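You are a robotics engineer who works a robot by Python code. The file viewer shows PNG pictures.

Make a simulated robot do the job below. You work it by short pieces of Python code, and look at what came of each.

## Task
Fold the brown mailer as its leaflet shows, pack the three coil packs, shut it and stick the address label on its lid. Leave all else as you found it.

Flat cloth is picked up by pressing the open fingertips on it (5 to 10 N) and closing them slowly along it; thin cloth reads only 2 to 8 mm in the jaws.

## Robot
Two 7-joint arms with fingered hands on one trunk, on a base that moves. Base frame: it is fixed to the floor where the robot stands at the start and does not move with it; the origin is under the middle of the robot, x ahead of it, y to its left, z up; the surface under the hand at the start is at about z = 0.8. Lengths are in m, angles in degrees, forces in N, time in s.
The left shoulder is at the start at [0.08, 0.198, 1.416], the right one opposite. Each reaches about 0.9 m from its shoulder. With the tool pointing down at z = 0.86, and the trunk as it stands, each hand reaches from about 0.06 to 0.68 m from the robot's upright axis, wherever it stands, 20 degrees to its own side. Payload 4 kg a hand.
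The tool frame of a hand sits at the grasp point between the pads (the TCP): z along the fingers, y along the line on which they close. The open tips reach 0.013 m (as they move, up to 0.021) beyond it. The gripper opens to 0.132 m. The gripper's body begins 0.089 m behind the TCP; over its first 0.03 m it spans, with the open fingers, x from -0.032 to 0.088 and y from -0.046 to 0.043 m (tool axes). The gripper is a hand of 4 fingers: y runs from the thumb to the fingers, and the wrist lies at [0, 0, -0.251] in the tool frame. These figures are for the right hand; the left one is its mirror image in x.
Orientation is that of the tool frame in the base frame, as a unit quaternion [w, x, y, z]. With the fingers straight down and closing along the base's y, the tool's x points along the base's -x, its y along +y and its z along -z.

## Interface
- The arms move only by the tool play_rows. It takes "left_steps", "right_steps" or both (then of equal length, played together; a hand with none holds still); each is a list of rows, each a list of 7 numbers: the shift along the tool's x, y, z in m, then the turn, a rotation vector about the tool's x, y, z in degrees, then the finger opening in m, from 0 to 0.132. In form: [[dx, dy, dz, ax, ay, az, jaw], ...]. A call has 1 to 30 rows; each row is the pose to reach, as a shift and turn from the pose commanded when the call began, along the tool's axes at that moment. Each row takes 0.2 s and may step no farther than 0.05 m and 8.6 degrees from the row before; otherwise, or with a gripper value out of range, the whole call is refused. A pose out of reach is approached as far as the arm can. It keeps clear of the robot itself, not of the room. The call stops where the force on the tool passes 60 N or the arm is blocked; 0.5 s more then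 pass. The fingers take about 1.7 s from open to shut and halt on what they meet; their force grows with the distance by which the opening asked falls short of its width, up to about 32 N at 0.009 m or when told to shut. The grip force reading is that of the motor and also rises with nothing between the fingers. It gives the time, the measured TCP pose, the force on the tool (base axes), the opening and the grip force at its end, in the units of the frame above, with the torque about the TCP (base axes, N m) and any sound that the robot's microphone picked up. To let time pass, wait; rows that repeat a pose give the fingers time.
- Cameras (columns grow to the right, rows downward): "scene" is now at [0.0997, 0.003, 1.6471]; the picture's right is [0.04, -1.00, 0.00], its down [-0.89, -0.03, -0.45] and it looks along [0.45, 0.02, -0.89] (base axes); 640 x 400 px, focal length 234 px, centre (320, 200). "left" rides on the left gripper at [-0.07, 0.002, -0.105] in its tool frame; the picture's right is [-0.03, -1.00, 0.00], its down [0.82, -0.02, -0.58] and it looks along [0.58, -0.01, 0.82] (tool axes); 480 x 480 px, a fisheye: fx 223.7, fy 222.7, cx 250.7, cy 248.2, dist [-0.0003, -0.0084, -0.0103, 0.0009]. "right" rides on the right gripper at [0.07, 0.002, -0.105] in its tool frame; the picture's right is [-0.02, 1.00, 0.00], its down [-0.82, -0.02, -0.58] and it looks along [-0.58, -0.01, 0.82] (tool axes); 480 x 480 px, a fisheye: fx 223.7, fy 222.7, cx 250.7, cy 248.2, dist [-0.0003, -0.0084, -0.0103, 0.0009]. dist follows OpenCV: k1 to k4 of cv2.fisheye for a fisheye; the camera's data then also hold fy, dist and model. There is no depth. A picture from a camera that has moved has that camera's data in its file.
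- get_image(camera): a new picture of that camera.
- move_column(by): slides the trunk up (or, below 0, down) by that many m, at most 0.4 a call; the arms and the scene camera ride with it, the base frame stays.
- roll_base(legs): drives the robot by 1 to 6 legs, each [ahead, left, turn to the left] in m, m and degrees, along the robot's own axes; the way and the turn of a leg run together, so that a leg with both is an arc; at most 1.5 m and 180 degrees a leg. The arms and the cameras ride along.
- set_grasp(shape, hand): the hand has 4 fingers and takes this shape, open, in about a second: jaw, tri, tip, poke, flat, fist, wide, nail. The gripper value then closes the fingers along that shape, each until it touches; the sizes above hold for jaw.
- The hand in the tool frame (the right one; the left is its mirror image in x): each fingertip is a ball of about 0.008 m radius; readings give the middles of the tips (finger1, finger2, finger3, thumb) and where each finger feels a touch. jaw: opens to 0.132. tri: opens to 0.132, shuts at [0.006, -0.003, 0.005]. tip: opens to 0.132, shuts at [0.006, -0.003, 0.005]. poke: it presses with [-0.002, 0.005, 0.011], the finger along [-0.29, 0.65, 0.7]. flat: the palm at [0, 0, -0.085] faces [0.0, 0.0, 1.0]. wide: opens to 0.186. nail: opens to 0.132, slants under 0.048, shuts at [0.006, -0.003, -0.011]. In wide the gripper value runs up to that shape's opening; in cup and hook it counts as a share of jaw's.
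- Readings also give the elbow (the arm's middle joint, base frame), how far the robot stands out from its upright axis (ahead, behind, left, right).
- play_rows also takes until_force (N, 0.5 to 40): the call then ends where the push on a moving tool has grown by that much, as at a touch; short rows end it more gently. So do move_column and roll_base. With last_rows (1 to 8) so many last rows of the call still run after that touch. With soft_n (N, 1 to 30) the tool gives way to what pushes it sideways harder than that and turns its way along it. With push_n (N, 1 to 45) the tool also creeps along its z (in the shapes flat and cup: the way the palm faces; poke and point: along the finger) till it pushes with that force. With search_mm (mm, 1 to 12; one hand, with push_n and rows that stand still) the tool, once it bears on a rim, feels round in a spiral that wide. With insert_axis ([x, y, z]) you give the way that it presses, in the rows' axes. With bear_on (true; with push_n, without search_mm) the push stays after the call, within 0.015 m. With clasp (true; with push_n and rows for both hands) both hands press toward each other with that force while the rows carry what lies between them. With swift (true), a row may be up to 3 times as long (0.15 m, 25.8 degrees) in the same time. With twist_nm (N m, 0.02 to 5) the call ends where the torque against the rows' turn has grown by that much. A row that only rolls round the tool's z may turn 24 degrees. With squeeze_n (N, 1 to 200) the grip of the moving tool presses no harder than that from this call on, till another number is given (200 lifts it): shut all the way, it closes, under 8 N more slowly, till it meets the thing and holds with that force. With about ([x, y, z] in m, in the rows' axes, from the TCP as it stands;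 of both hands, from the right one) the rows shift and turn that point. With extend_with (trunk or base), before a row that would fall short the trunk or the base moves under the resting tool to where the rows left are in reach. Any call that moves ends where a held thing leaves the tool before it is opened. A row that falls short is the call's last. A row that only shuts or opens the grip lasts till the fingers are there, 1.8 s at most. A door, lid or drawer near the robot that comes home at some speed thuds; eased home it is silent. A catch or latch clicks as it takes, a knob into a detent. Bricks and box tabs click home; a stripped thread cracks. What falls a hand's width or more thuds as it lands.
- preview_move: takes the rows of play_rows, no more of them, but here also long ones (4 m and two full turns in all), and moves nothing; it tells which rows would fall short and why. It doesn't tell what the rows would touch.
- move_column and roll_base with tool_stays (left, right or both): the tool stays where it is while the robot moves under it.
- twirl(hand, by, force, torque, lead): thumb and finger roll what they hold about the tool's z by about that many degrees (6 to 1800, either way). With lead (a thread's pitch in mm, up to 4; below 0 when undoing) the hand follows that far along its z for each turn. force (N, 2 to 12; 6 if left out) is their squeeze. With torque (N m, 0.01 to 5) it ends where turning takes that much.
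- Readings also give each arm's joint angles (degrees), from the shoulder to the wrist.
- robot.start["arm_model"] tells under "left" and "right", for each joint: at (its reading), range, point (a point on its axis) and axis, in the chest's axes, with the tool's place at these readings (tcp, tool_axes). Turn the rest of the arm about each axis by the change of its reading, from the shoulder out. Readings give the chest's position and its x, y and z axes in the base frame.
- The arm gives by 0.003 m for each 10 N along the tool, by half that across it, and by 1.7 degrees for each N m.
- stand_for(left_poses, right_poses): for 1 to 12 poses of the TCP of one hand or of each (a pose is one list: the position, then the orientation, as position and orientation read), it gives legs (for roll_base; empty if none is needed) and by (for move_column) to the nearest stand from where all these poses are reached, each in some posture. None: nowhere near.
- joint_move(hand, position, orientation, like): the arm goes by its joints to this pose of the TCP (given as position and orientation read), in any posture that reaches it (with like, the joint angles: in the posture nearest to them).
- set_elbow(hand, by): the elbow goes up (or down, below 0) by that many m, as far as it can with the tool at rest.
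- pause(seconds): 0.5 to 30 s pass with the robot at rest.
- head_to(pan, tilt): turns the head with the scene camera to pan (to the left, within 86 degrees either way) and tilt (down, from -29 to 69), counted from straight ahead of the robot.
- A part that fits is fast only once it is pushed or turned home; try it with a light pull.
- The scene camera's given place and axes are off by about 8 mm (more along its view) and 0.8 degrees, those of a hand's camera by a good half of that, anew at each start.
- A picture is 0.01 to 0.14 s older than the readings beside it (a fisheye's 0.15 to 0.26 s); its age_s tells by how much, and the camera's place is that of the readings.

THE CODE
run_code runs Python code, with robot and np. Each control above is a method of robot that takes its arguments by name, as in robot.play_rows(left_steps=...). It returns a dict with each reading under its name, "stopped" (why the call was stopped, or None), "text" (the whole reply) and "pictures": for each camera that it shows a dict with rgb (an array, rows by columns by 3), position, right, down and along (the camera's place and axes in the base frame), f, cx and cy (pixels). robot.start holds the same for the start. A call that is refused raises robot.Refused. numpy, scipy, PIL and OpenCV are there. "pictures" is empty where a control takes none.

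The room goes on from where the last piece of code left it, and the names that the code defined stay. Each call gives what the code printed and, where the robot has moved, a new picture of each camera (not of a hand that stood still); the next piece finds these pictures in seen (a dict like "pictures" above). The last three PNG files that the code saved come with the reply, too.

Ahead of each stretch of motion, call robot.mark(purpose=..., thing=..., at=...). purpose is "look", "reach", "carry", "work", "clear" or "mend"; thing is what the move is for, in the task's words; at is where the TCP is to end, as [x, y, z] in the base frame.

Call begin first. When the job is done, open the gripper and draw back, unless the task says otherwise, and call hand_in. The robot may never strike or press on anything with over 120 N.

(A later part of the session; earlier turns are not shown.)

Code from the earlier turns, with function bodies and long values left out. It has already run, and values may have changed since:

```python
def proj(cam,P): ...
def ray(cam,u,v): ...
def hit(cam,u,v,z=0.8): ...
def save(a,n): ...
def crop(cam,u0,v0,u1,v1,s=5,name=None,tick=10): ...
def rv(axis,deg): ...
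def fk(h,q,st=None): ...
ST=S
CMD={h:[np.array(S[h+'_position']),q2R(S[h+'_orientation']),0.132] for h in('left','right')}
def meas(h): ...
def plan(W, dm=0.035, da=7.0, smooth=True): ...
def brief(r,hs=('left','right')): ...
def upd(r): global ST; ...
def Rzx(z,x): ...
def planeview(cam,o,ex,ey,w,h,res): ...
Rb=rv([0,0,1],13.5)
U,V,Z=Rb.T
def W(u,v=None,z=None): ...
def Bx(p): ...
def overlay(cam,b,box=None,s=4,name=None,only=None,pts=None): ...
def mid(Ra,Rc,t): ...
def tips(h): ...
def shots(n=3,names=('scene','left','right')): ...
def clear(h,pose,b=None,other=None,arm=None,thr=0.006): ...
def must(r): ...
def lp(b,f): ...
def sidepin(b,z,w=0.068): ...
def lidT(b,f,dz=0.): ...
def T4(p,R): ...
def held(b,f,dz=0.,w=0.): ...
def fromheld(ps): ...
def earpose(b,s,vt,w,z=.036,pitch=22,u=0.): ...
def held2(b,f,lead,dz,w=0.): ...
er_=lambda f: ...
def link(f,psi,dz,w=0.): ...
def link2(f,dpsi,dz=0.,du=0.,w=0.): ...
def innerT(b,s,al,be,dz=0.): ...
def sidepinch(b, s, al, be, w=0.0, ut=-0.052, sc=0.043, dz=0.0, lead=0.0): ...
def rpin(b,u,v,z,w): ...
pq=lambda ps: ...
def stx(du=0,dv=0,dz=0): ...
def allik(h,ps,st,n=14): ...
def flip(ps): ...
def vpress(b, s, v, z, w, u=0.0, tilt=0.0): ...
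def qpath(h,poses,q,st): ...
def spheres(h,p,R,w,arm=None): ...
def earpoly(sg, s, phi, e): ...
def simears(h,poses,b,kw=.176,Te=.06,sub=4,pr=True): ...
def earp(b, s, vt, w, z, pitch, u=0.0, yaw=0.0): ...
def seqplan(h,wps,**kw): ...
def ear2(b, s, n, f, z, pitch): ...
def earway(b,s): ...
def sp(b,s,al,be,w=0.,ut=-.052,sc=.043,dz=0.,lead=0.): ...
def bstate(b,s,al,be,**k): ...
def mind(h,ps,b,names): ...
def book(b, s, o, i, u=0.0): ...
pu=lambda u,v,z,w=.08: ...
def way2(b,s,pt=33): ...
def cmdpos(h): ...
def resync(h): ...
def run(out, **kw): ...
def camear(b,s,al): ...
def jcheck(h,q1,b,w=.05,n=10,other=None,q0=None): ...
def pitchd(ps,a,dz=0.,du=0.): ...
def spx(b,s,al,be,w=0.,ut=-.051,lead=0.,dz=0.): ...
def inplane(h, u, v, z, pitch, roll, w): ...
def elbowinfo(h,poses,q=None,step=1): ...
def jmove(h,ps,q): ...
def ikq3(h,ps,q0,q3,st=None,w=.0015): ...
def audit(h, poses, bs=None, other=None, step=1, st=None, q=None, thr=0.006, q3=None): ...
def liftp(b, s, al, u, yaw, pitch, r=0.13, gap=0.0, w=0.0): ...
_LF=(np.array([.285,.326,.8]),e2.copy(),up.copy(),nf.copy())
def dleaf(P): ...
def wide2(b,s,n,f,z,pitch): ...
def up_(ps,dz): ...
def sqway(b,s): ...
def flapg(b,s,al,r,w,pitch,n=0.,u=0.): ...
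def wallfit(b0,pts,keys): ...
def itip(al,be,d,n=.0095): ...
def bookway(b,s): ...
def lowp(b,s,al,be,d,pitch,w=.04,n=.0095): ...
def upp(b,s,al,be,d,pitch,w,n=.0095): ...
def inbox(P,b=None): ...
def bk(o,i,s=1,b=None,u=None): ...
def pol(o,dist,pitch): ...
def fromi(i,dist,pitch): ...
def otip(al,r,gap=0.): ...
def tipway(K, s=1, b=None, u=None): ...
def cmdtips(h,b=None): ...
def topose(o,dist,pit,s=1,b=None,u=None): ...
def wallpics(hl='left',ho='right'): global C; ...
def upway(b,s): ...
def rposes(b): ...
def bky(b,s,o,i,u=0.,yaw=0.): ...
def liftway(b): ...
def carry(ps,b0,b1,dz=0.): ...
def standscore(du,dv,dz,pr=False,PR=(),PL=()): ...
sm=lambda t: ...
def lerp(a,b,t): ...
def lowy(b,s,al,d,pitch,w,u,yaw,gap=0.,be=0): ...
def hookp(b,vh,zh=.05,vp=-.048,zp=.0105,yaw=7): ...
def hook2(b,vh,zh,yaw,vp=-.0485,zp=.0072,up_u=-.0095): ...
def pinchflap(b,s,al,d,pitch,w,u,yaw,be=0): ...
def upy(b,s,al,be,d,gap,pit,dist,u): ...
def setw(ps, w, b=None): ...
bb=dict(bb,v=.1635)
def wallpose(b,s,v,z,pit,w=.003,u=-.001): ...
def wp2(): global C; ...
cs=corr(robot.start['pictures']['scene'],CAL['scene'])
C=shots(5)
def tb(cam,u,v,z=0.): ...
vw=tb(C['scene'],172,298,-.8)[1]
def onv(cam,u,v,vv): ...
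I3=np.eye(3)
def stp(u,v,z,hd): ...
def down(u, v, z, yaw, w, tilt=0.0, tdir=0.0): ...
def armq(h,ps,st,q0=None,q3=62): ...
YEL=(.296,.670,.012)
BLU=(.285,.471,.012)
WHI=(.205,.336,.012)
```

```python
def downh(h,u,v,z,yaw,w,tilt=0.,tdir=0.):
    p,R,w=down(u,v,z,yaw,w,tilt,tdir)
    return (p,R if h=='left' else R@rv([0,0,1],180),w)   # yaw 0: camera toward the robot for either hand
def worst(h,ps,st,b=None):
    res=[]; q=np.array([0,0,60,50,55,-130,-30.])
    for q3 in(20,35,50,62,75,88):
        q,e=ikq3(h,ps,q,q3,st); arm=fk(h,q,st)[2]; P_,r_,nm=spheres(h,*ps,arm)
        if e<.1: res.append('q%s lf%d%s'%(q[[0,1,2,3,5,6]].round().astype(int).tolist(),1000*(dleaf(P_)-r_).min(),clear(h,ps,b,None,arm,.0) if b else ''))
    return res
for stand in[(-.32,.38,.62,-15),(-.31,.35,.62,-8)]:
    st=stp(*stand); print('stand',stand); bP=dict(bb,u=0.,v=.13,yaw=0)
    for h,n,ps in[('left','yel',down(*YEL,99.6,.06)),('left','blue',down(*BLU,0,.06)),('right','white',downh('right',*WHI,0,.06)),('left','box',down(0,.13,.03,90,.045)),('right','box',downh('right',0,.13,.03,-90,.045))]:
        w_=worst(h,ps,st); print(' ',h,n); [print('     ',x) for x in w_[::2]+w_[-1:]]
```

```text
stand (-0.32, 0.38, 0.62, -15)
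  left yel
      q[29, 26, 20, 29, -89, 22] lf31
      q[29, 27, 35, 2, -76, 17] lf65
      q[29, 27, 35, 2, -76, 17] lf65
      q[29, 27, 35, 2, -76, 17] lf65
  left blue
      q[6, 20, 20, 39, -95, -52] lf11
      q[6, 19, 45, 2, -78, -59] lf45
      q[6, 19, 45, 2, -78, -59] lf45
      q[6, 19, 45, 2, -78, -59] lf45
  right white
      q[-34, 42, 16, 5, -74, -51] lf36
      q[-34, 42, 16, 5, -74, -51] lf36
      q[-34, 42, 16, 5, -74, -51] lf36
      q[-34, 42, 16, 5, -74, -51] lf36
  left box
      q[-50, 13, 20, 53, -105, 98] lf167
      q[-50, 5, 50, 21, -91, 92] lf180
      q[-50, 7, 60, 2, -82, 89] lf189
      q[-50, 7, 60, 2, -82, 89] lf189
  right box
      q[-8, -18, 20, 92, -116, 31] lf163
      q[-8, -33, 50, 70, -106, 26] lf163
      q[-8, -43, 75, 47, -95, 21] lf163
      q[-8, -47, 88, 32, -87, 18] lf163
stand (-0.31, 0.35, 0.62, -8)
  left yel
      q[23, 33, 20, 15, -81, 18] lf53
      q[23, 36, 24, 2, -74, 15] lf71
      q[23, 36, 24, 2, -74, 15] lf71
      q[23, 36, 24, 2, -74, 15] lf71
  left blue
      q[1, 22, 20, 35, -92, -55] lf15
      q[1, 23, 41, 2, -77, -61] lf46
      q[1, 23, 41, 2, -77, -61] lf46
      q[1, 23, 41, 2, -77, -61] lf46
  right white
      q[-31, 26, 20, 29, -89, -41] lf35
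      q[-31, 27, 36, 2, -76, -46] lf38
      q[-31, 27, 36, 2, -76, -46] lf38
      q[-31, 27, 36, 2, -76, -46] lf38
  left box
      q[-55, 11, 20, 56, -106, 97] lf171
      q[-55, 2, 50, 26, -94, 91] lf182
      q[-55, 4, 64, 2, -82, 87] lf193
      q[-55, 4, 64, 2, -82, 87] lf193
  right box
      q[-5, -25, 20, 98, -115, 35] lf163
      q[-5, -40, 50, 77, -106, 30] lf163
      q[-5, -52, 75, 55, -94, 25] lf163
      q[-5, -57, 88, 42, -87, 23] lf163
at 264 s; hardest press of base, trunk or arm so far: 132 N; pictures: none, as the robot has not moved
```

```python
def path(h,WP,start=None,dm=.035,da=7.5):
    keep=list(CMD[h])
    if start is not None: CMD[h]=list(start)
    try: return plan({h:WP},dm=dm,da=da)[h]
    finally: CMD[h]=keep
def sweep(h,poses,st,b=None,q3s=(45,70),other=None,pr=False):
    txt=[]
    for q3 in q3s:
        q=np.array([0,0,60,50,55,-130,-30.]); Q=[];lf=[];E=[];cl={}
        for i,ps in enumerate(poses):
            q,e=ikq3(h,ps,q,q3,st); arm=fk(h,q,st)[2]; P_,r_,nm=spheres(h,*ps,arm); Q.append(q); E.append(e); lf.append((dleaf(P_)-r_).min())
            for c in clear(h,ps,b,other,arm,.008):
                k,v=c.rsplit(' ',1); cl[k]=min(cl.get(k,(99,0)),(int(float(v)),i))
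            if pr: print(i,Bx(ps[0]).round(3),q.round().astype(int),round(e,1),round(lf[-1],3))
        Q=np.array(Q); txt.append('q3 %d: q1 %d..%d q2>=%d q6>=%d q7 %d..%d e%.1f leaf %d@%d %s'%(q3,Q[:,0].min(),Q[:,0].max(),Q[:,1].min(),Q[:,5].min(),Q[:,6].min(),Q[:,6].max(),max(E),1000*min(lf),np.argmin(lf),cl))
    print('\n'.join(txt))
bP=dict(bb,u=.06,v=.11,yaw=0,oR=90,sR=90,iR=90,efR=90,ebR=90)
for stand in[(-.32,.37,.62,-14),(-.34,.36,.62,-18)]:
    st=stp(*stand); print('stand',stand)
    g=downh('right',*WHI,0,.045); Pw=path('right',[downh('right',.21,.32,.15,0,.045),downh('right',.18,.305,.235,-10,.045),downh('right',.05,.27,.24,-70,.045,5,0),downh('right',.04,.15,.17,-90,.045,5,0),downh('right',.056,.11,.10,-90,.045,5,0),downh('right',.06,.11,.03,-90,.045,5,0)],g)
    print('white',len(Pw)); sweep('right',[g]+Pw,st,bP)
    tail=[down(.17,.31,.24,90,.045),down(.045,.27,.24,90,.045,5,0),down(.04,.15,.17,90,.045,5,0),down(.056,.11,.10,90,.045,5,0),down(.06,.11,.03,90,.045,5,0)]
    g=down(*YEL,99.6,.045); Py=path('left',[down(.29,.66,.12,99,.045),down(.26,.48,.23,95,.045)]+tail,g); print('yellow',len(Py)); sweep('left',[g]+Py,st,bP)
    g=down(*BLU,0,.045); Pb=path('left',[down(.28,.46,.12,10,.045),down(.26,.38,.22,50,.045)]+tail,g); print('blue',len(Pb)); sweep('left',[g]+Pb,st,bP)
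```

```text
stand (-0.32, 0.37, 0.62, -14)
white 23
q3 45: q1 -34..-5 q2>=-25 q6>=-163 q7 -49..74 e0.0 leaf 32@10 {'table/tip': (-1, 0), 'lid/mid': (6, 21), 'front/mid': (0, 23), 'back/mid': (7, 23)}
q3 70: q1 -34..-5 q2>=-39 q6>=-153 q7 -49..64 e0.0 leaf 32@10 {'table/tip': (-1, 0), 'lid/mid': (6, 21), 'front/mid': (0, 23), 'back/mid': (7, 23)}
yellow 27
q3 45: q1 -48..28 q2>=-24 q6>=-163 q7 16..127 e0.0 leaf 29@13 {'table/tip': (-1, 0), 'lid/mid': (6, 25), 'front/mid': (0, 27), 'back/mid': (7, 27)}
q3 70: q1 -48..28 q2>=-26 q6>=-158 q7 16..116 e0.0 leaf 29@13 {'table/tip': (-1, 0), 'lid/mid': (6, 25), 'front/mid': (0, 27), 'back/mid': (7, 27)}
blue 26
q3 45: q1 -48..5 q2>=-24 q6>=-163 q7 -59..127 e0.0 leaf 39@13 {'table/tip': (-1, 0), 'lid/mid': (6, 24), 'front/mid': (0, 26), 'back/mid': (7, 26)}
q3 70: q1 -48..5 q2>=-26 q6>=-158 q7 -59..116 e0.0 leaf 39@13 {'table/tip': (-1, 0), 'lid/mid': (6, 24), 'front/mid': (0, 26), 'back/mid': (7, 26)}
stand (-0.34, 0.36, 0.62, -18)
white 23
q3 45: q1 -38..-12 q2>=-19 q6>=-163 q7 -50..74 e1.4 leaf 32@10 {'table/tip': (-1, 0), 'lid/mid': (6, 21), 'front/mid': (0, 23), 'back/mid': (7, 23)}
q3 70: q1 -38..-12 q2>=-32 q6>=-148 q7 -50..60 e1.4 leaf 32@10 {'table/tip': (-1, 0), 'lid/mid': (6, 21), 'front/mid': (0, 23), 'back/mid': (7, 23)}
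yellow 27
q3 45: q1 -42..34 q2>=-26 q6>=-163 q7 13..124 e0.0 leaf 29@13 {'table/tip': (-1, 0), 'lid/mid': (6, 25), 'front/mid': (0, 27), 'back/mid': (7, 27)}
q3 70: q1 -42..34 q2>=-28 q6>=-158 q7 13..114 e0.0 leaf 29@13 {'table/tip': (-1, 0), 'lid/mid': (6, 25), 'front/mid': (0, 27), 'back/mid': (7, 27)}
blue 26
q3 45: q1 -42..11 q2>=-26 q6>=-163 q7 -62..124 e0.0 leaf 39@13 {'table/tip': (-1, 0), 'lid/mid': (6, 24), 'front/mid': (0, 26), 'back/mid': (7, 26)}
q3 70: q1 -42..11 q2>=-28 q6>=-158 q7 -62..114 e0.0 leaf 39@13 {'table/tip': (-1, 0), 'lid/mid': (6, 24), 'front/mid': (0, 26), 'back/mid': (7, 26)}
at 264 s; hardest press of base, trunk or arm so far: 132 N; pictures: none, as the robot has not moved
```

```python
C=shots(2)
Tl=inbox(tips('left')); Tr=inbox(tips('right')); print(Tl.mean(0),Tr.mean(0))
bb=dict(bb,v=bb['v']+float((Tl[:,1].mean()+Tr[:,1].mean())/2),oR=90,sR=90,iR=90,efR=90,ebR=90,front=90,back=90)
b3=wallfit(bb,[('right','oR',1,219.5,114),('right','sR',3,257,354),('left','oL',1,277,113),('left','sL',3,262,359)],['u','yaw'])
bb=dict(bb,u=b3['u'],yaw=b3['yaw'])
N_=Bx(ST['chest position']); PP=(-.325,.37,-14)
def rel(ps,frm,to,dz=0):
    # the same pose relative to the robot, when it stands at 'to' instead of 'frm' (u,v,heading)
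    D=rv([0,0,1],to[2]-frm[2]); return (W(to[0],to[1],0)+D@(ps[0]-W(frm[0],frm[1],0))+Z*dz,D@ps[1],ps[2])
NN=(N_[0],N_[1],ST['robot x, y, heading'][2]-13.5); dzT=.62-N_[2]; print(NN,dzT)
TRp=downh('right',.215,.30,.325,0,.06,15,0); TLp=down(.29,.62,.325,70,.06,15,20)
TR=rel(TRp,PP,NN,-dzT); TL=rel(TLp,PP,NN,-dzT); print(Bx(TR[0]),Bx(TL[0]))
sweep('right',[TR],ST,bP); sweep('left',[TL],ST,bP)
resync('left'); resync('right')
L0=tuple(CMD['left']); L1=carry(L0,bb,bP); sweep('left',[L0,lerp(L0,L1,.5),L1],ST)
```

```text
[-0.0022  0.1058  0.035 ] [-0.0003 -0.108   0.0423]
[ -1.6  -1.7 -14.4  -4.8 -10.9   2.8   4.4  -0. ] {'u': -0.0914, 'yaw': 1.9429}
(np.float64(-0.6027282370458173), np.float64(0.002678108967340583), 0.3000000000000007) 0.14560000000000006
[-0.0622  0.0682  0.1794] [-0.0685  0.3968  0.1794]
q3 45: q1 -31..-31 q2>=15 q6>=-151 q7 -12..-12 e0.0 leaf 276@0 {}
q3 70: q1 -31..-31 q2>=5 q6>=-134 q7 -24..-24 e0.0 leaf 276@0 {}
q3 45: q1 21..21 q2>=9 q6>=-163 q7 44..44 e0.0 leaf 75@0 {}
q3 70: q1 21..21 q2>=-2 q6>=-142 q7 27..27 e0.0 leaf 75@0 {}
q3 45: q1 1..9 q2>=-1 q6>=-146 q7 -64..-41 e0.0 leaf 85@1 {}
q3 70: q1 1..9 q2>=-11 q6>=-130 q7 -64..-53 e0.0 leaf 85@1 {}
at 264 s; hardest press of base, trunk or arm so far: 132 N; pictures: scene
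```

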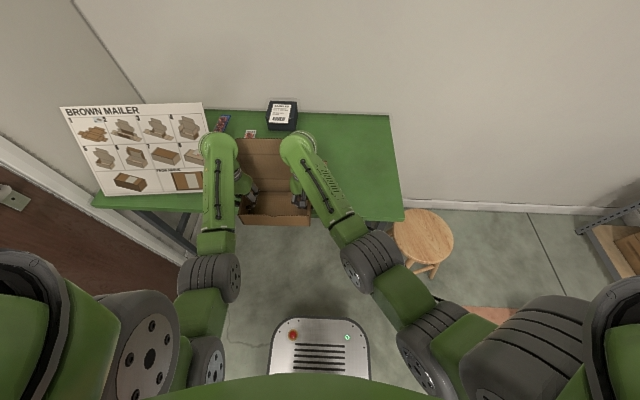

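```python
bb=dict(bb,u=-.0935,yaw=.8)
L0=(CMD['left'][0],CMD['left'][1],.002); L1=carry(L0,bb,bP)
pr_,Rr=meas('right')
RA=[(pr_+Z*.001,Rr,.022),(pr_+Z*.012,Rr,.034),(pr_+Z*.045,Rr,.04),(pr_+Z*.075-U*.004,Rr,.044)]
RB=path('right',[(W(-.10,.05,.16),mid(Rr,TR[1],.4),.055),TR],RA[-1],dm=.016,da=3)
n=len(RB); print(n)
LB_=[lerp(L0,L1,sm(k/n)) for k in range(1,n+1)]
out={'left':[L0]*4+LB_,'right':RA+RB}
bs=[bb]*4+[dict(bb,**{k:bb[k]+(bP[k]-bb[k])*sm(j/n) for k in('u','v','yaw')}) for j in range(1,n+1)]
audit('right',out['right'],bs,other=out['left'],step=4,thr=.003)
robot.mark(purpose='carry',thing='the folded tray of the mailer, fully onto the table',at=[float(x) for x in L1[0]])
r=run(out,squeeze_n=16); must(r)
bb=dict(bP); print(inbox(tips('left')).round(4))
C=shots(3)
overlay(C['right'],bb,(60,60,440,420),3,'a.png',only=['base','front','lid','sR','sL'])
```

```text
7
0 r [-0.092  0.055  0.045]  [ -32    9   70   14   36 -117  -20] []
4 r [-0.099  0.052  0.137]  [ -32    7   70   35   54 -146   -4] []
8 r [-0.088  0.055  0.174]  [ -32    3   70   48   53 -145  -12] []
10 r [-0.062  0.068  0.179]  [ -32    5   70   45   45 -134  -25] []
lowest q2 3
t 267.1 stopped: None
  left p [0.4136 0.1938 0.8383] err [ 1.8  0.6 -0.7] 0.3 F [0.6, 0.1, 0.2] T [0.02, 0.04, -0.03] w 0.0134 g 15.7 q [   2.   39.   28.   27.   38. -114.  -56.]
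  right p [0.3277 0.0245 0.9782] err [-1.5  2.7 -1.2] 0.5 F [-0.6, 0.2, -0.6] T [-0.01, 0.0, -0.01] w 0.0593 g 0.0 q [ -32.    6.   66.   50.   48. -138.  -22.]
  * left_touch [[-0.0189, 0.0052, 0.0035], [0.0178, 0.0025, 0.002], [0.0199, -0.0068, 0.0042], [-0.0178, -0.005, 0.0027]]
  * left joints allow a turn about the tool's z of [120.0, -230.0]
  * right joints allow a turn about the tool's z of [200.0, -170.0]
  * hardest press of base, trunk or arm so far 132 N
  * stops so far 4
[[-0.0189  0.0959  0.0345]
 [ 0.0174  0.0965  0.0366]
 [ 0.0186  0.1166  0.0338]
 [-0.0178  0.1166  0.0353]]
at 267 s; hardest press of base, trunk or arm so far: 132 N; pictures: scene, right, left, a.png
```

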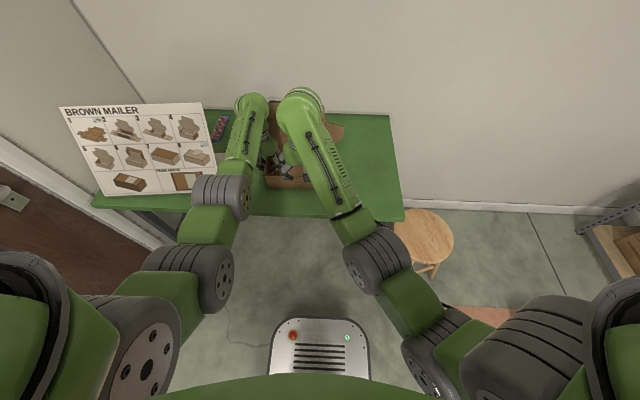

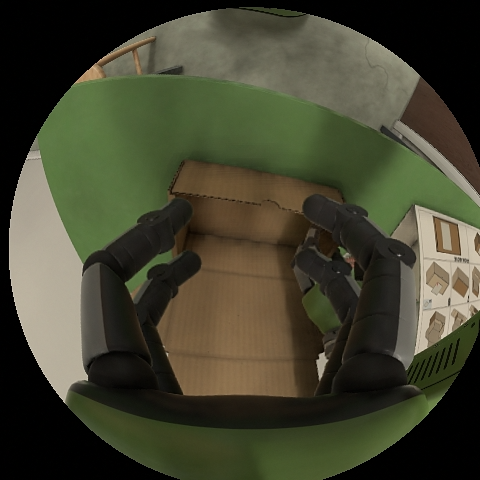

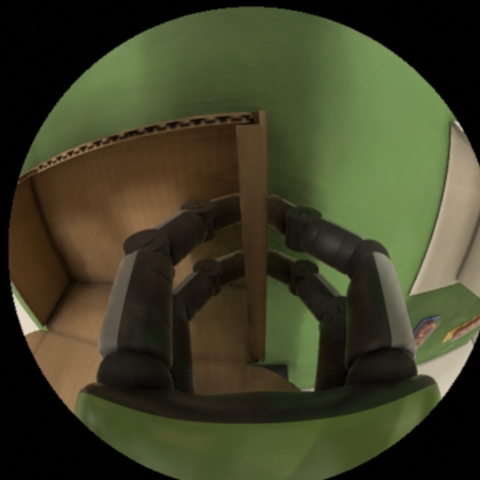

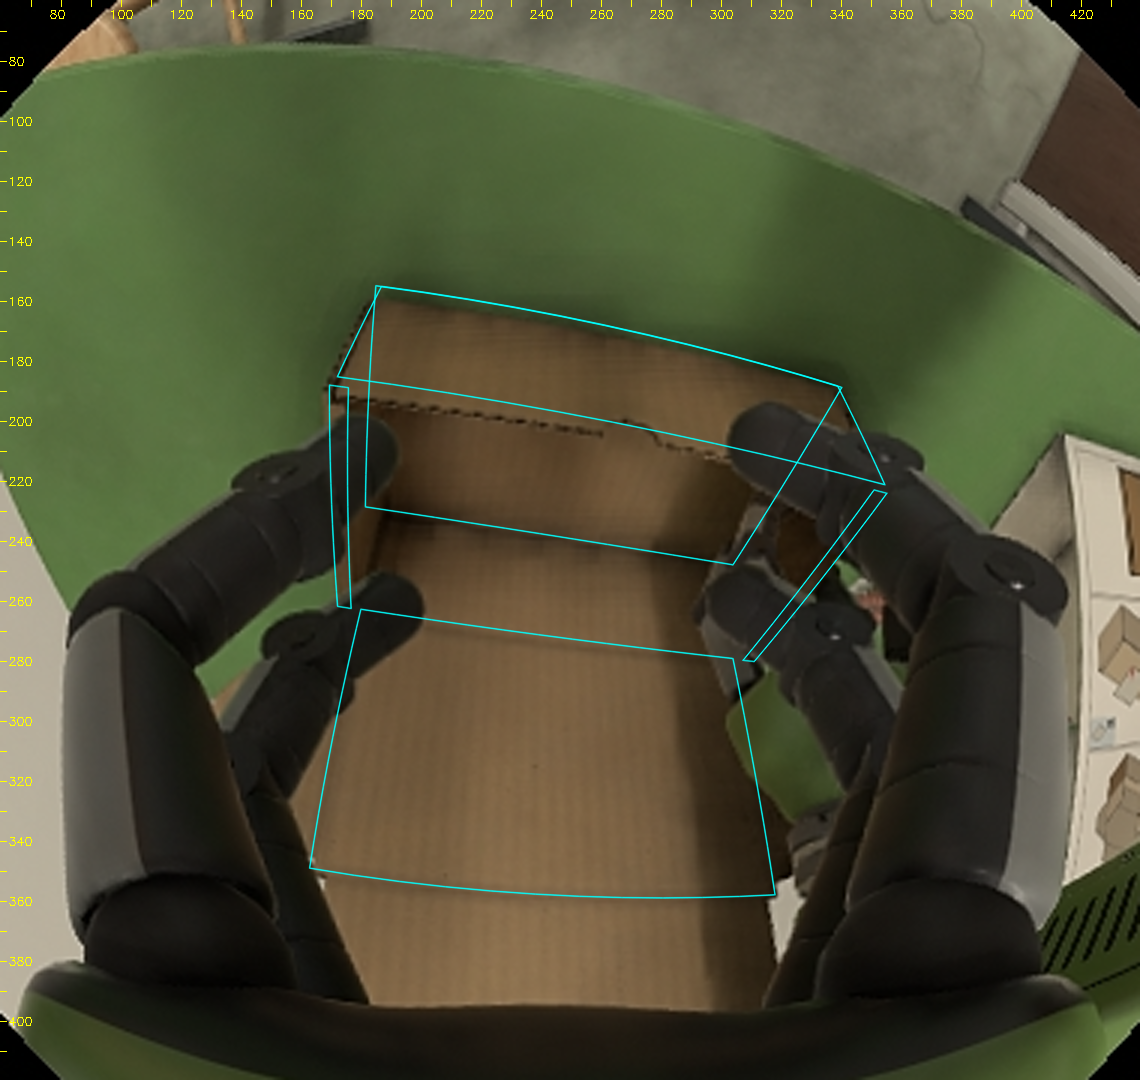

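```python
pl,Rl=meas('left')
LA=[(pl+Z*.001,Rl,.020),(pl+Z*.012,Rl,.034),(pl+Z*.045-U*.002,Rl,.04),(pl+Z*.075-U*.008,Rl,.046)]
LB_=path('left',[(W(-.02,.27,.16),mid(Rl,TL[1],.45),.055),TL],LA[-1],dm=.035,da=7.5)
audit('left',LA+LB_,bb,other=tuple(CMD['right']),step=4,thr=.004); sweep('left',LA+LB_,ST,None,(30,60))
robot.mark(purpose='reach',thing='coil packs',at=[float(x) for x in TL[0]])
r=run({'left':LA[:4]+LB_[:2]}); must(r)
C=shots(4)
crop(C['left'],300,200,480,400,6,'a.png')
```

```text
0 l [0.06  0.216 0.039]  [   2   42   40    2   32 -101  -63] ['oL/tip 2']
4 l [0.037 0.223 0.124]  [   2   29   66    2   40 -117  -48] []
8 l [-0.016  0.265  0.158]  [   7    7   70   40   55 -141   -9] []
12 l [-0.052  0.33   0.174]  [  14   -2   70   56   59 -148   18] []
15 l [-0.069  0.397  0.179]  [  22   -3   70   58   53 -144   28] []
lowest q2 -3
q3 30: q1 1..21 q2>=5 q6>=-163 q7 -57..44 e0.0 leaf 70@13 {}
q3 60: q1 1..21 q2>=1 q6>=-157 q7 -62..34 e0.0 leaf 70@13 {}
t 269.4 stopped: None
  left p [0.3726 0.1983 0.9357] err [-0.3 -2.   1.1] 0.4 F [0.0, 0.5, -0.4] T [0.02, -0.04, -0.01] w 0.0492 g 0.1 q [   3.   20.   60.   29.   50. -134.  -31.]
  * left joints allow a turn about the tool's z of [160.0, -210.0]
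  * hardest press of base, trunk or arm so far 132 N
  * stops so far 4
at 269 s; hardest press of base, trunk or arm so far: 132 N; pictures: scene, left, a.png
```

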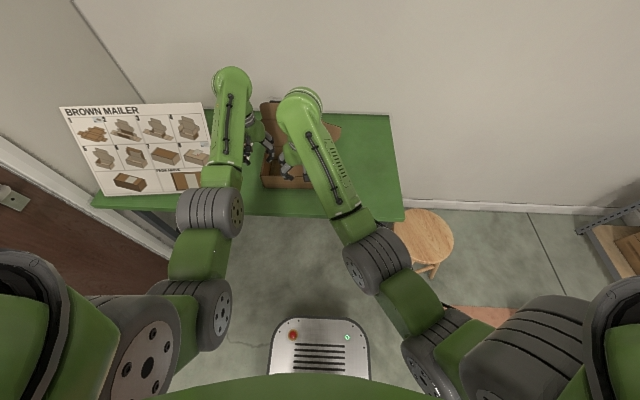

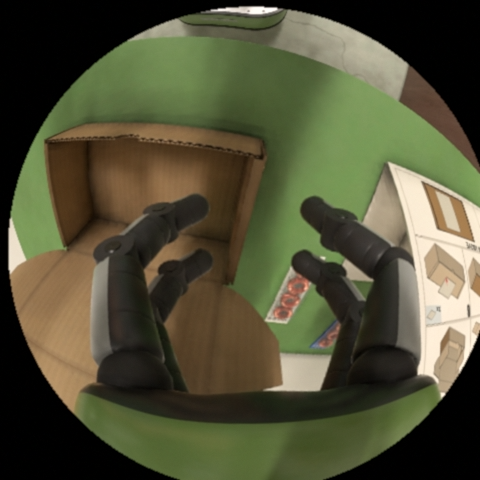

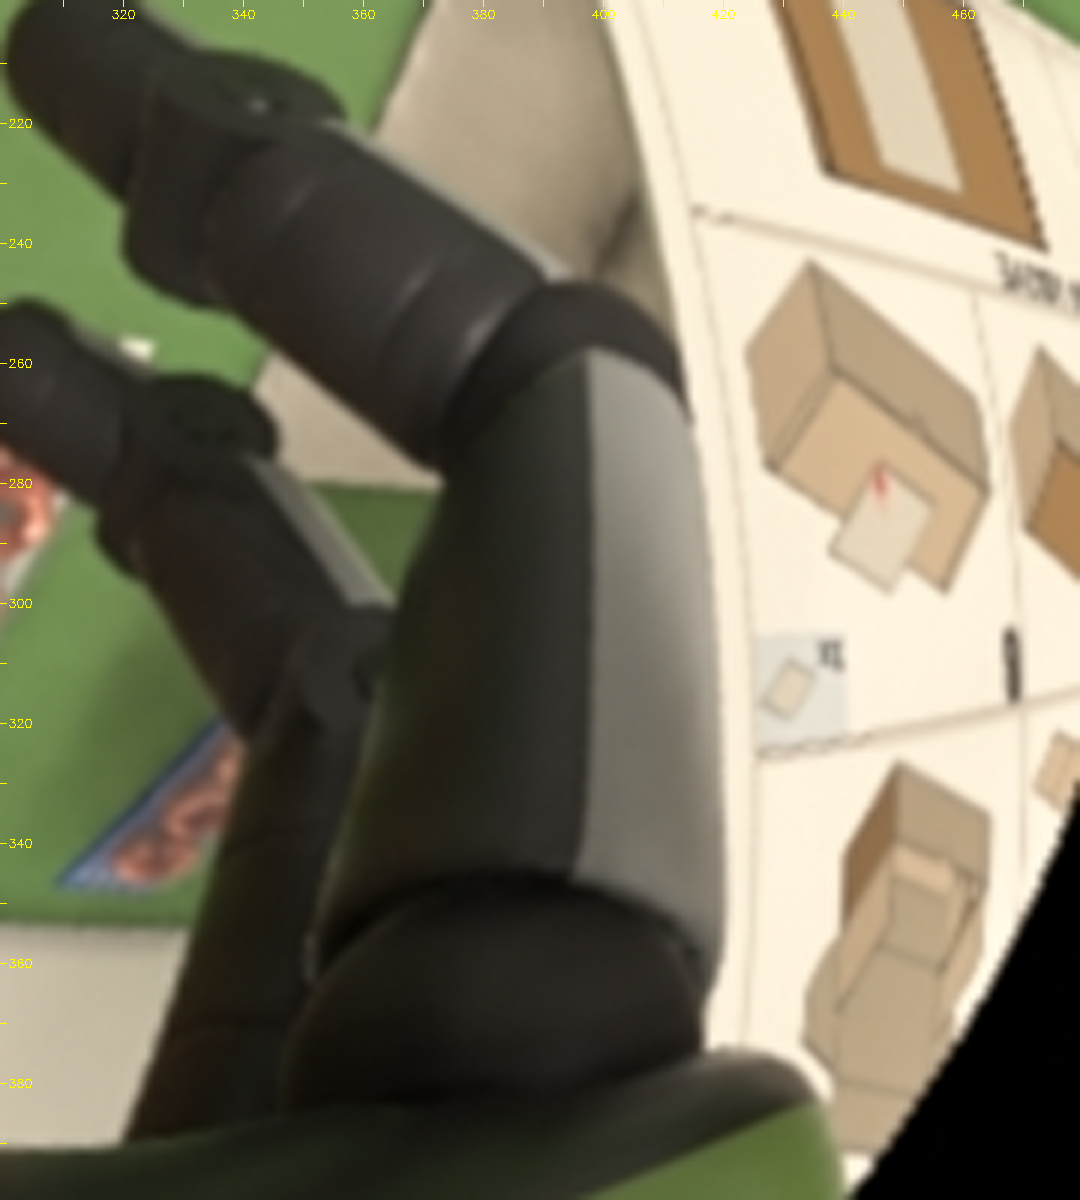

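```python
Cw=C['left']
crop(Cw,255,245,345,355,10,'a.png')
a=planeview(Cw,_LF[0]+_LF[1]*.24+_LF[2]*.22,-_LF[1],-_LF[2],.25,.23,.00025); save(a,'b.png')
print('white',[tb(Cw,*p,0.002) for p in[(265.5,320.5),(286,324),(324,257)]],'blue',tb(Cw,309,347,.002))
b3=wallfit(bb,[('left','oR',1,43.5,139.5),('left','oL',1,267,158.5),('left','base',3,262,141),('left','sL',3,231,285),('left','sR',3,66,248)],['u','v','yaw'])
overlay(Cw,b3,(20,100,300,400),4,'c.png',only=['base','front','sR','sL','lid','dL'])
```

```text
white [array([0.289, 0.316, 0.002]), array([0.293, 0.358, 0.002]), array([0.119, 0.353, 0.002])] blue [0.383 0.449 0.002]
[-1.3  1.6 -0.1  0.2  1.1  0.   2.   0.3 -4.  -0.8] {'u': 0.0599, 'v': 0.1186, 'yaw': 0.3568}
at 269 s; hardest press of base, trunk or arm so far: 132 N; pictures: a.png, b.png, c.png
```

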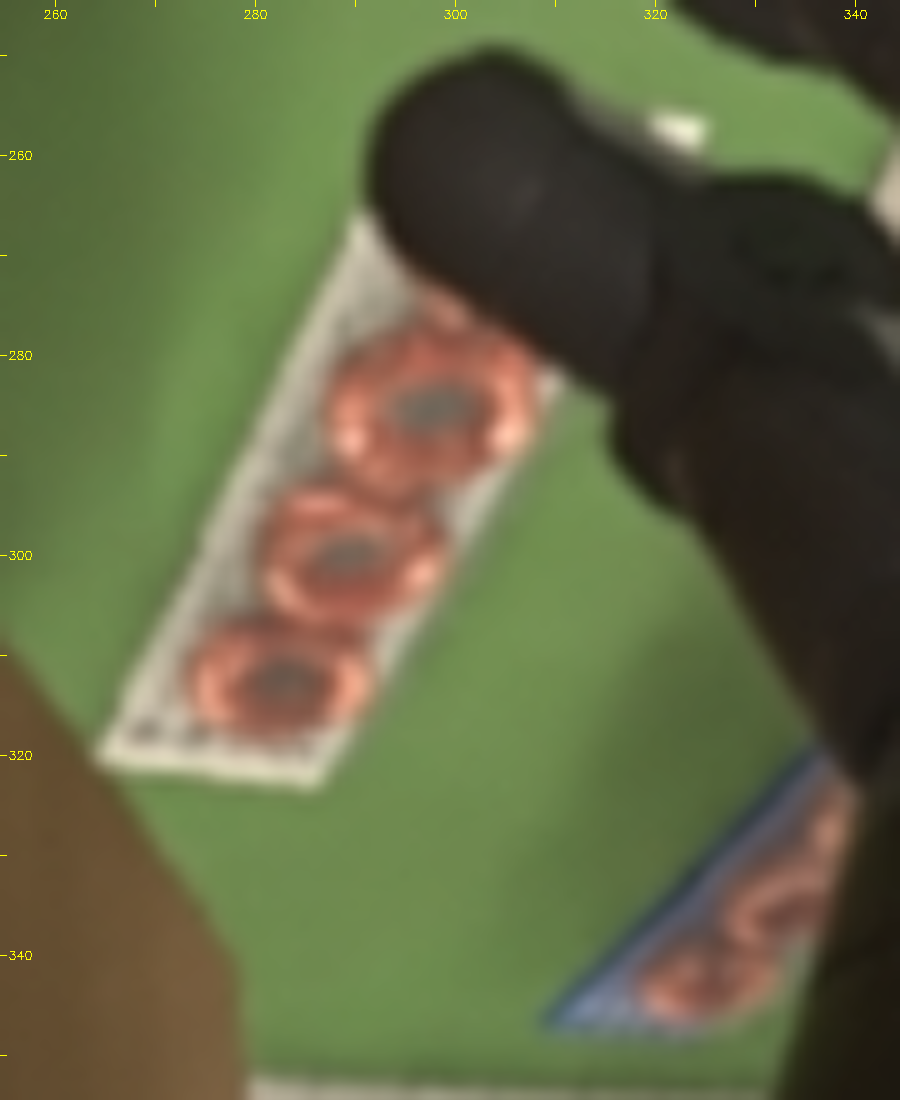

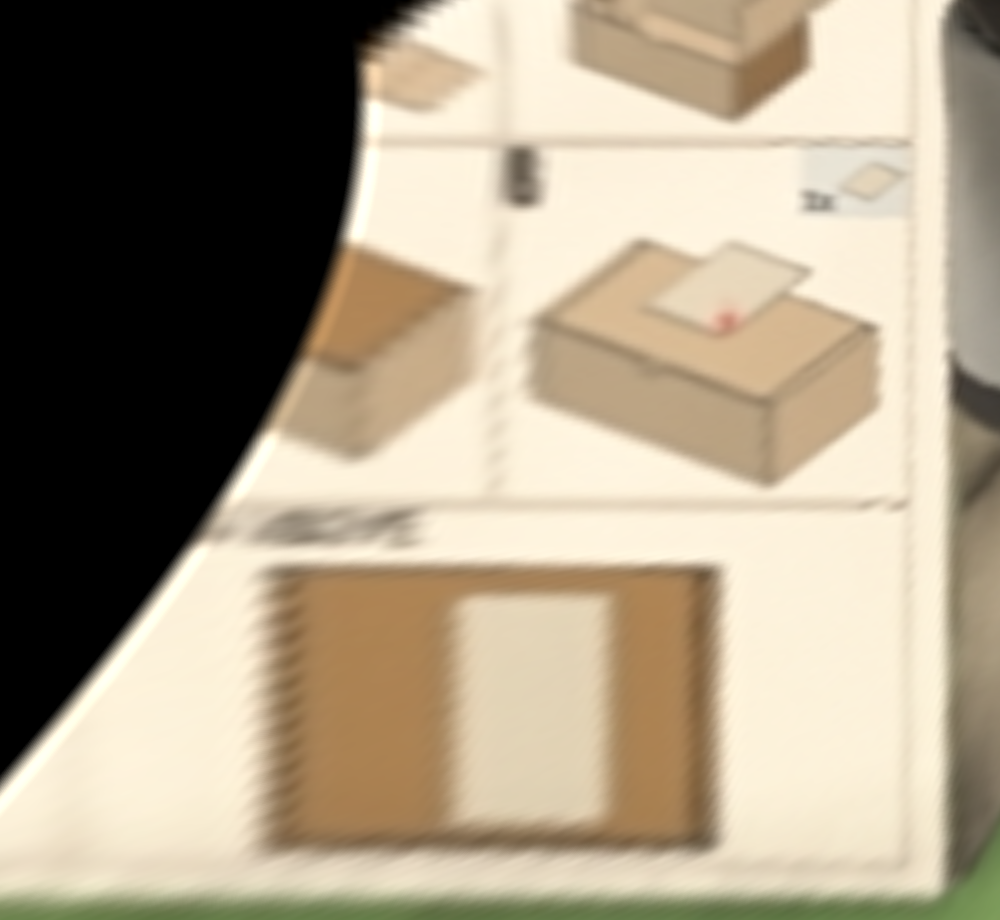

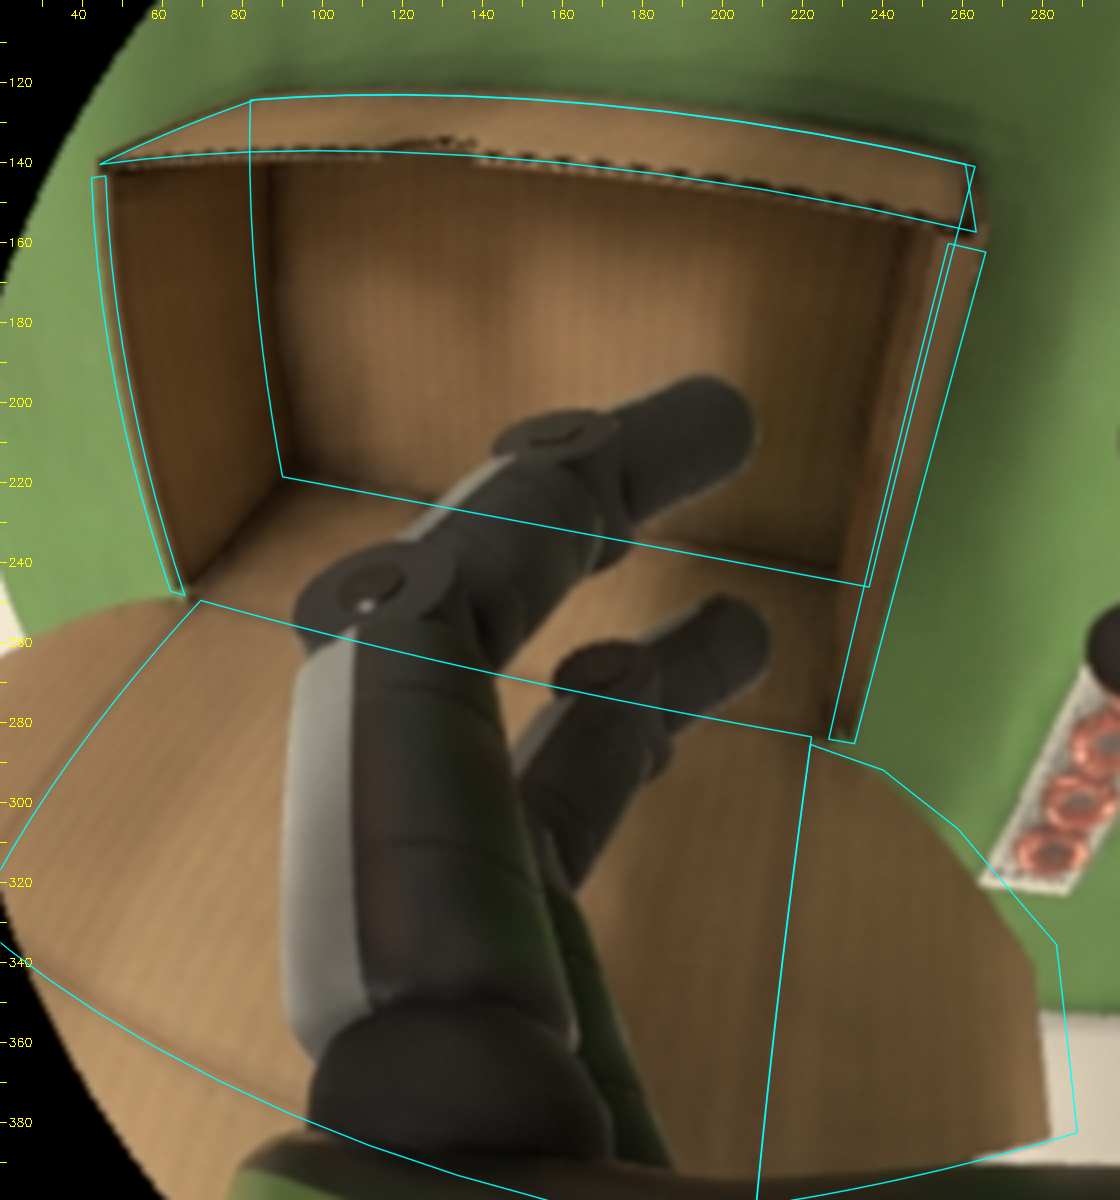

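```python
bb=dict(bb,u=.060,v=.114,yaw=.3)
r=run({'left':LB_[2:]}); must(r)
print(ST['chest position'],ST['trunk travel left (down, up)'])
dz=min(.62-Bx(ST['chest position'])[2],ST['trunk travel left (down, up)'][1]-.002)
r=upd(robot.move_column(by=float(dz))); must(r)
for h in('left','right'): w=CMD[h][2]; resync(h); CMD[h][2]=w
brief(r); print(Bx(ST['chest position']),Bx(meas('left')[0]),Bx(meas('right')[0]),Bx(ST['left_elbow']),Bx(ST['right_elbow']),ST['stands out'])
NN=(*Bx(ST['chest position'])[:2],ST['robot x, y, heading'][2]-13.5)
for t in np.linspace(0,1,6):
    to=tuple(np.array(NN)*(1-t)+np.array(PP)*t); st=stp(to[0],to[1],Bx(ST['chest position'])[2],to[2]); txt=''
    for h in('left','right'):
        ps=rel(tuple(CMD[h]),NN,to); P_,r_,nm=spheres(h,*ps,fk(h,ST[h+'_joint angles'],st)[2]); B=Bx(P_)
        txt+=' %s tcp %s leaf %.3f zmin %.3f vmax %.2f umax %.2f'%(h[0],Bx(ps[0]).round(2),(dleaf(P_)-r_).min(),(B[:,2]-r_).min(),(B[:,1]+r_).max(),(B[:,0]+r_).max())
    print(round(t,1),txt)
```

```text
t 272.2 stopped: None
  left p [0.2464 0.3368 0.9796] err [ 0.1 -3.1  0.2] 0.1 F [0.2, 0.8, 0.2] T [0.05, 0.03, -0.01] w 0.0592 g 0.1 q [  21.  -10.   89.   40.   44. -131.   19.]
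  * left joints allow a turn about the tool's z of [210.0, -150.0]
  * hardest press of base, trunk or arm so far 132 N
  * stops so far 4
[-0.1796, -0.1672, 1.2729] [-0.684, 0.156]
t 276.2 stopped: None
  left p [0.2459 0.3385 1.1272] err [0.3 0.5 0.7] 0.0 F [0.2, 0.3, -0.1] T [0.01, -0.02, 0.02] w 0.0597 g 0.1 q [  21.   -9.   88.   41.   45. -132.   20.]
  right p [0.3285 0.0261 1.1255] err [ 0.2  1.7 -1.2] 0.0 F [-0.2, 0.1, -0.5] T [0.01, 0.07, 0.01] w 0.0593 g 0.0 q [ -32.    7.   68.   47.   48. -138.  -22.]
  * hardest press of base, trunk or arm so far 132 N
  * stops so far 4
[-0.6011  0.0042  0.6145] [-0.0693  0.3956  0.3272] [-0.0619  0.0725  0.3255] [-0.3896  0.2531  0.4488] [-0.3642 -0.0932  0.4359] [0.596, 0.275, 0.425, 0.29]
0.0  l tcp [-0.07  0.4   0.33] leaf 0.149 zmin 0.303 vmax 0.43 umax -0.01 r tcp [-0.06  0.07  0.33] leaf 0.316 zmin 0.309 vmax 0.14 umax -0.03
0.2  l tcp [0.   0.44 0.33] leaf 0.084 zmin 0.303 vmax 0.48 umax 0.07 r tcp [-0.    0.12  0.33] leaf 0.250 zmin 0.309 vmax 0.19 umax 0.03
0.4  l tcp [0.08 0.49 0.33] leaf 0.052 zmin 0.303 vmax 0.52 umax 0.14 r tcp [0.05 0.16 0.33] leaf 0.188 zmin 0.309 vmax 0.23 umax 0.08
0.6  l tcp [0.15 0.53 0.33] leaf 0.038 zmin 0.303 vmax 0.57 umax 0.21 r tcp [0.11 0.21 0.33] leaf 0.139 zmin 0.309 vmax 0.28 umax 0.14
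0.8  l tcp [0.22 0.57 0.33] leaf 0.078 zmin 0.303 vmax 0.62 umax 0.28 r tcp [0.16 0.26 0.33] leaf 0.100 zmin 0.309 vmax 0.32 umax 0.19
1.0  l tcp [0.29 0.62 0.33] leaf 0.139 zmin 0.303 vmax 0.66 umax 0.35 r tcp [0.21 0.3  0.33] leaf 0.099 zmin 0.309 vmax 0.37 umax 0.24
at 276 s; hardest press of base, trunk or arm so far: 132 N; pictures: scene, right, left
```

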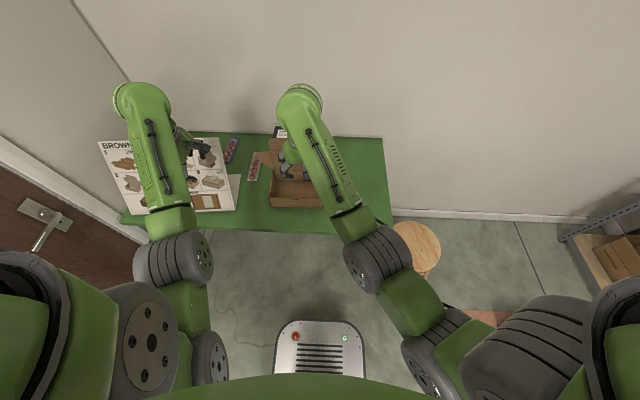

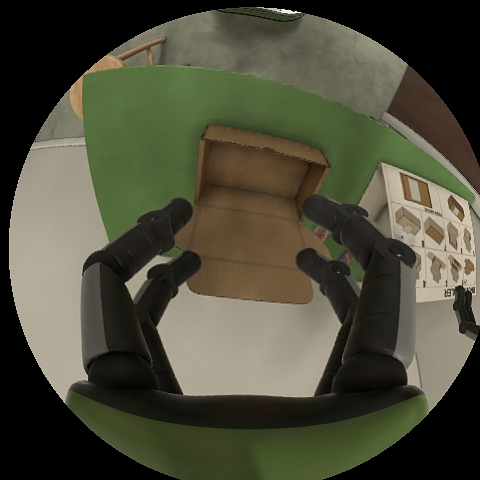

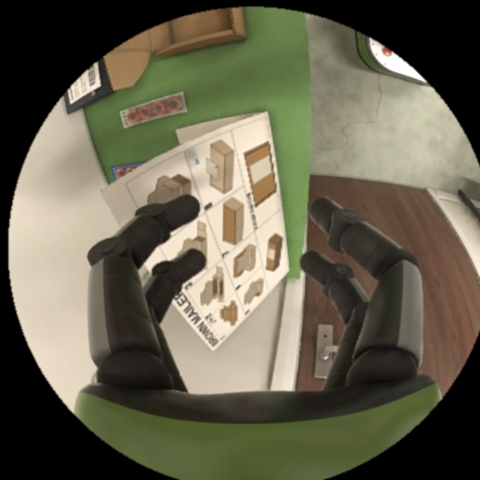

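```python
C=shots(2)
LC=[_LF[0],_LF[0]+_LF[1]*.405,_LF[0]+_LF[2]*.305,_LF[0]+_LF[1]*.405+_LF[2]*.305]
print(proj(C['left'],np.array(LC)).round(), proj(C['scene'],np.array(LC)).round())
overlay(C['left'],bb,(60,60,340,380),3,'a.png',only=['tuck'],pts=LC)
def leg(to):
    fr=(*Bx(np.r_[ST['robot x, y, heading'][:2],.8])[:2],ST['robot x, y, heading'][2]-13.5)
    th=to[2]-fr[2]; d=rv([0,0,1],-fr[2]-th/2)@np.array([to[0]-fr[0],to[1]-fr[1],0]); d/=np.sinc(np.radians(th/2)/np.pi); return [float(d[0]),float(d[1]),float(th)]
print(leg(PP))
```

```text
[[267. 110.]
 [289. 265.]
 [100. 191.]
 [211. 348.]] [[235. 210.]
 [135. 214.]
 [218. 137.]
 [100. 140.]]
[0.2324019775362562, 0.40028809470340476, -14.3]
at 276 s; hardest press of base, trunk or arm so far: 132 N; pictures: a.png
```

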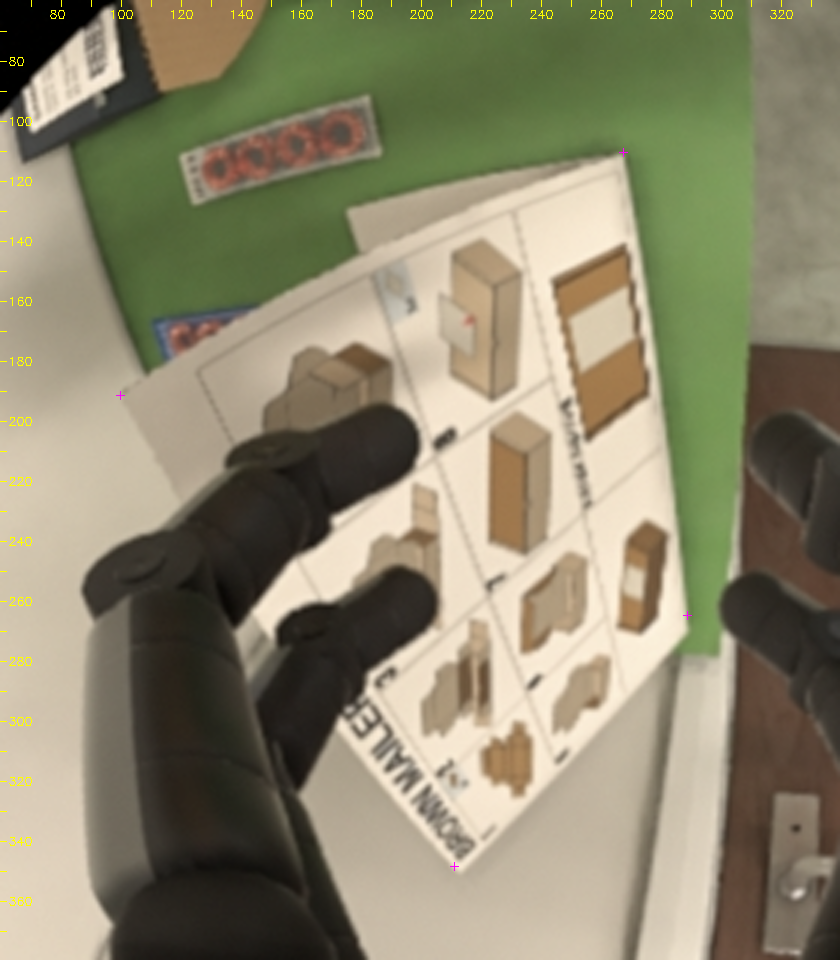

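```python
robot.mark(purpose='reach',thing='coil packs',at=[float(x) for x in TLp[0]])
r=upd(robot.roll_base(legs=[leg(PP)])); 
for h in('left','right'): w=CMD[h][2]; resync(h); CMD[h][2]=w
brief(r); print(Bx(ST['chest position']),ST['robot x, y, heading'],Bx(meas('left')[0]),Bx(meas('right')[0]),ST['trunk travel left (down, up)'])
C=shots(4)
overlay(C['left'],bb,(0,0,480,480),2,'a.png',only=['base'],pts=LC+[W(*YEL),W(*BLU),W(*WHI)])
overlay(C['right'],bb,(0,0,480,480),2,'b.png',only=['base','lid','dL'],pts=LC+[W(*YEL),W(*BLU),W(*WHI)])
```

```text
t 279.6 stopped: None
  left p [0.543  0.6427 1.125 ] err [ 0.3  0.8 -1.2] 0.0 F [-0.7, 0.0, 0.5] T [-0.01, 0.02, 0.0] w 0.0597 g 0.1 q [  21.   -9.   88.   41.   45. -132.   20.]
  right p [0.5469 0.319  1.1257] err [ 1.3  1.3 -0.7] 0.0 F [0.0, 0.6, 0.2] T [0.0, 0.01, 0.04] w 0.0593 g 0.2 q [ -32.    7.   68.   47.   48. -138.  -22.]
  * hardest press of base, trunk or arm so far 132 N
  * stops so far 4
[-0.3201  0.3744  0.614 ] [0.0051, 0.2563, -0.9] [0.2906 0.622  0.325 ] [0.2189 0.3064 0.3257] [-0.824, 0.016]
at 280 s; hardest press of base, trunk or arm so far: 132 N; pictures: scene, right, left, a.png, b.png
```

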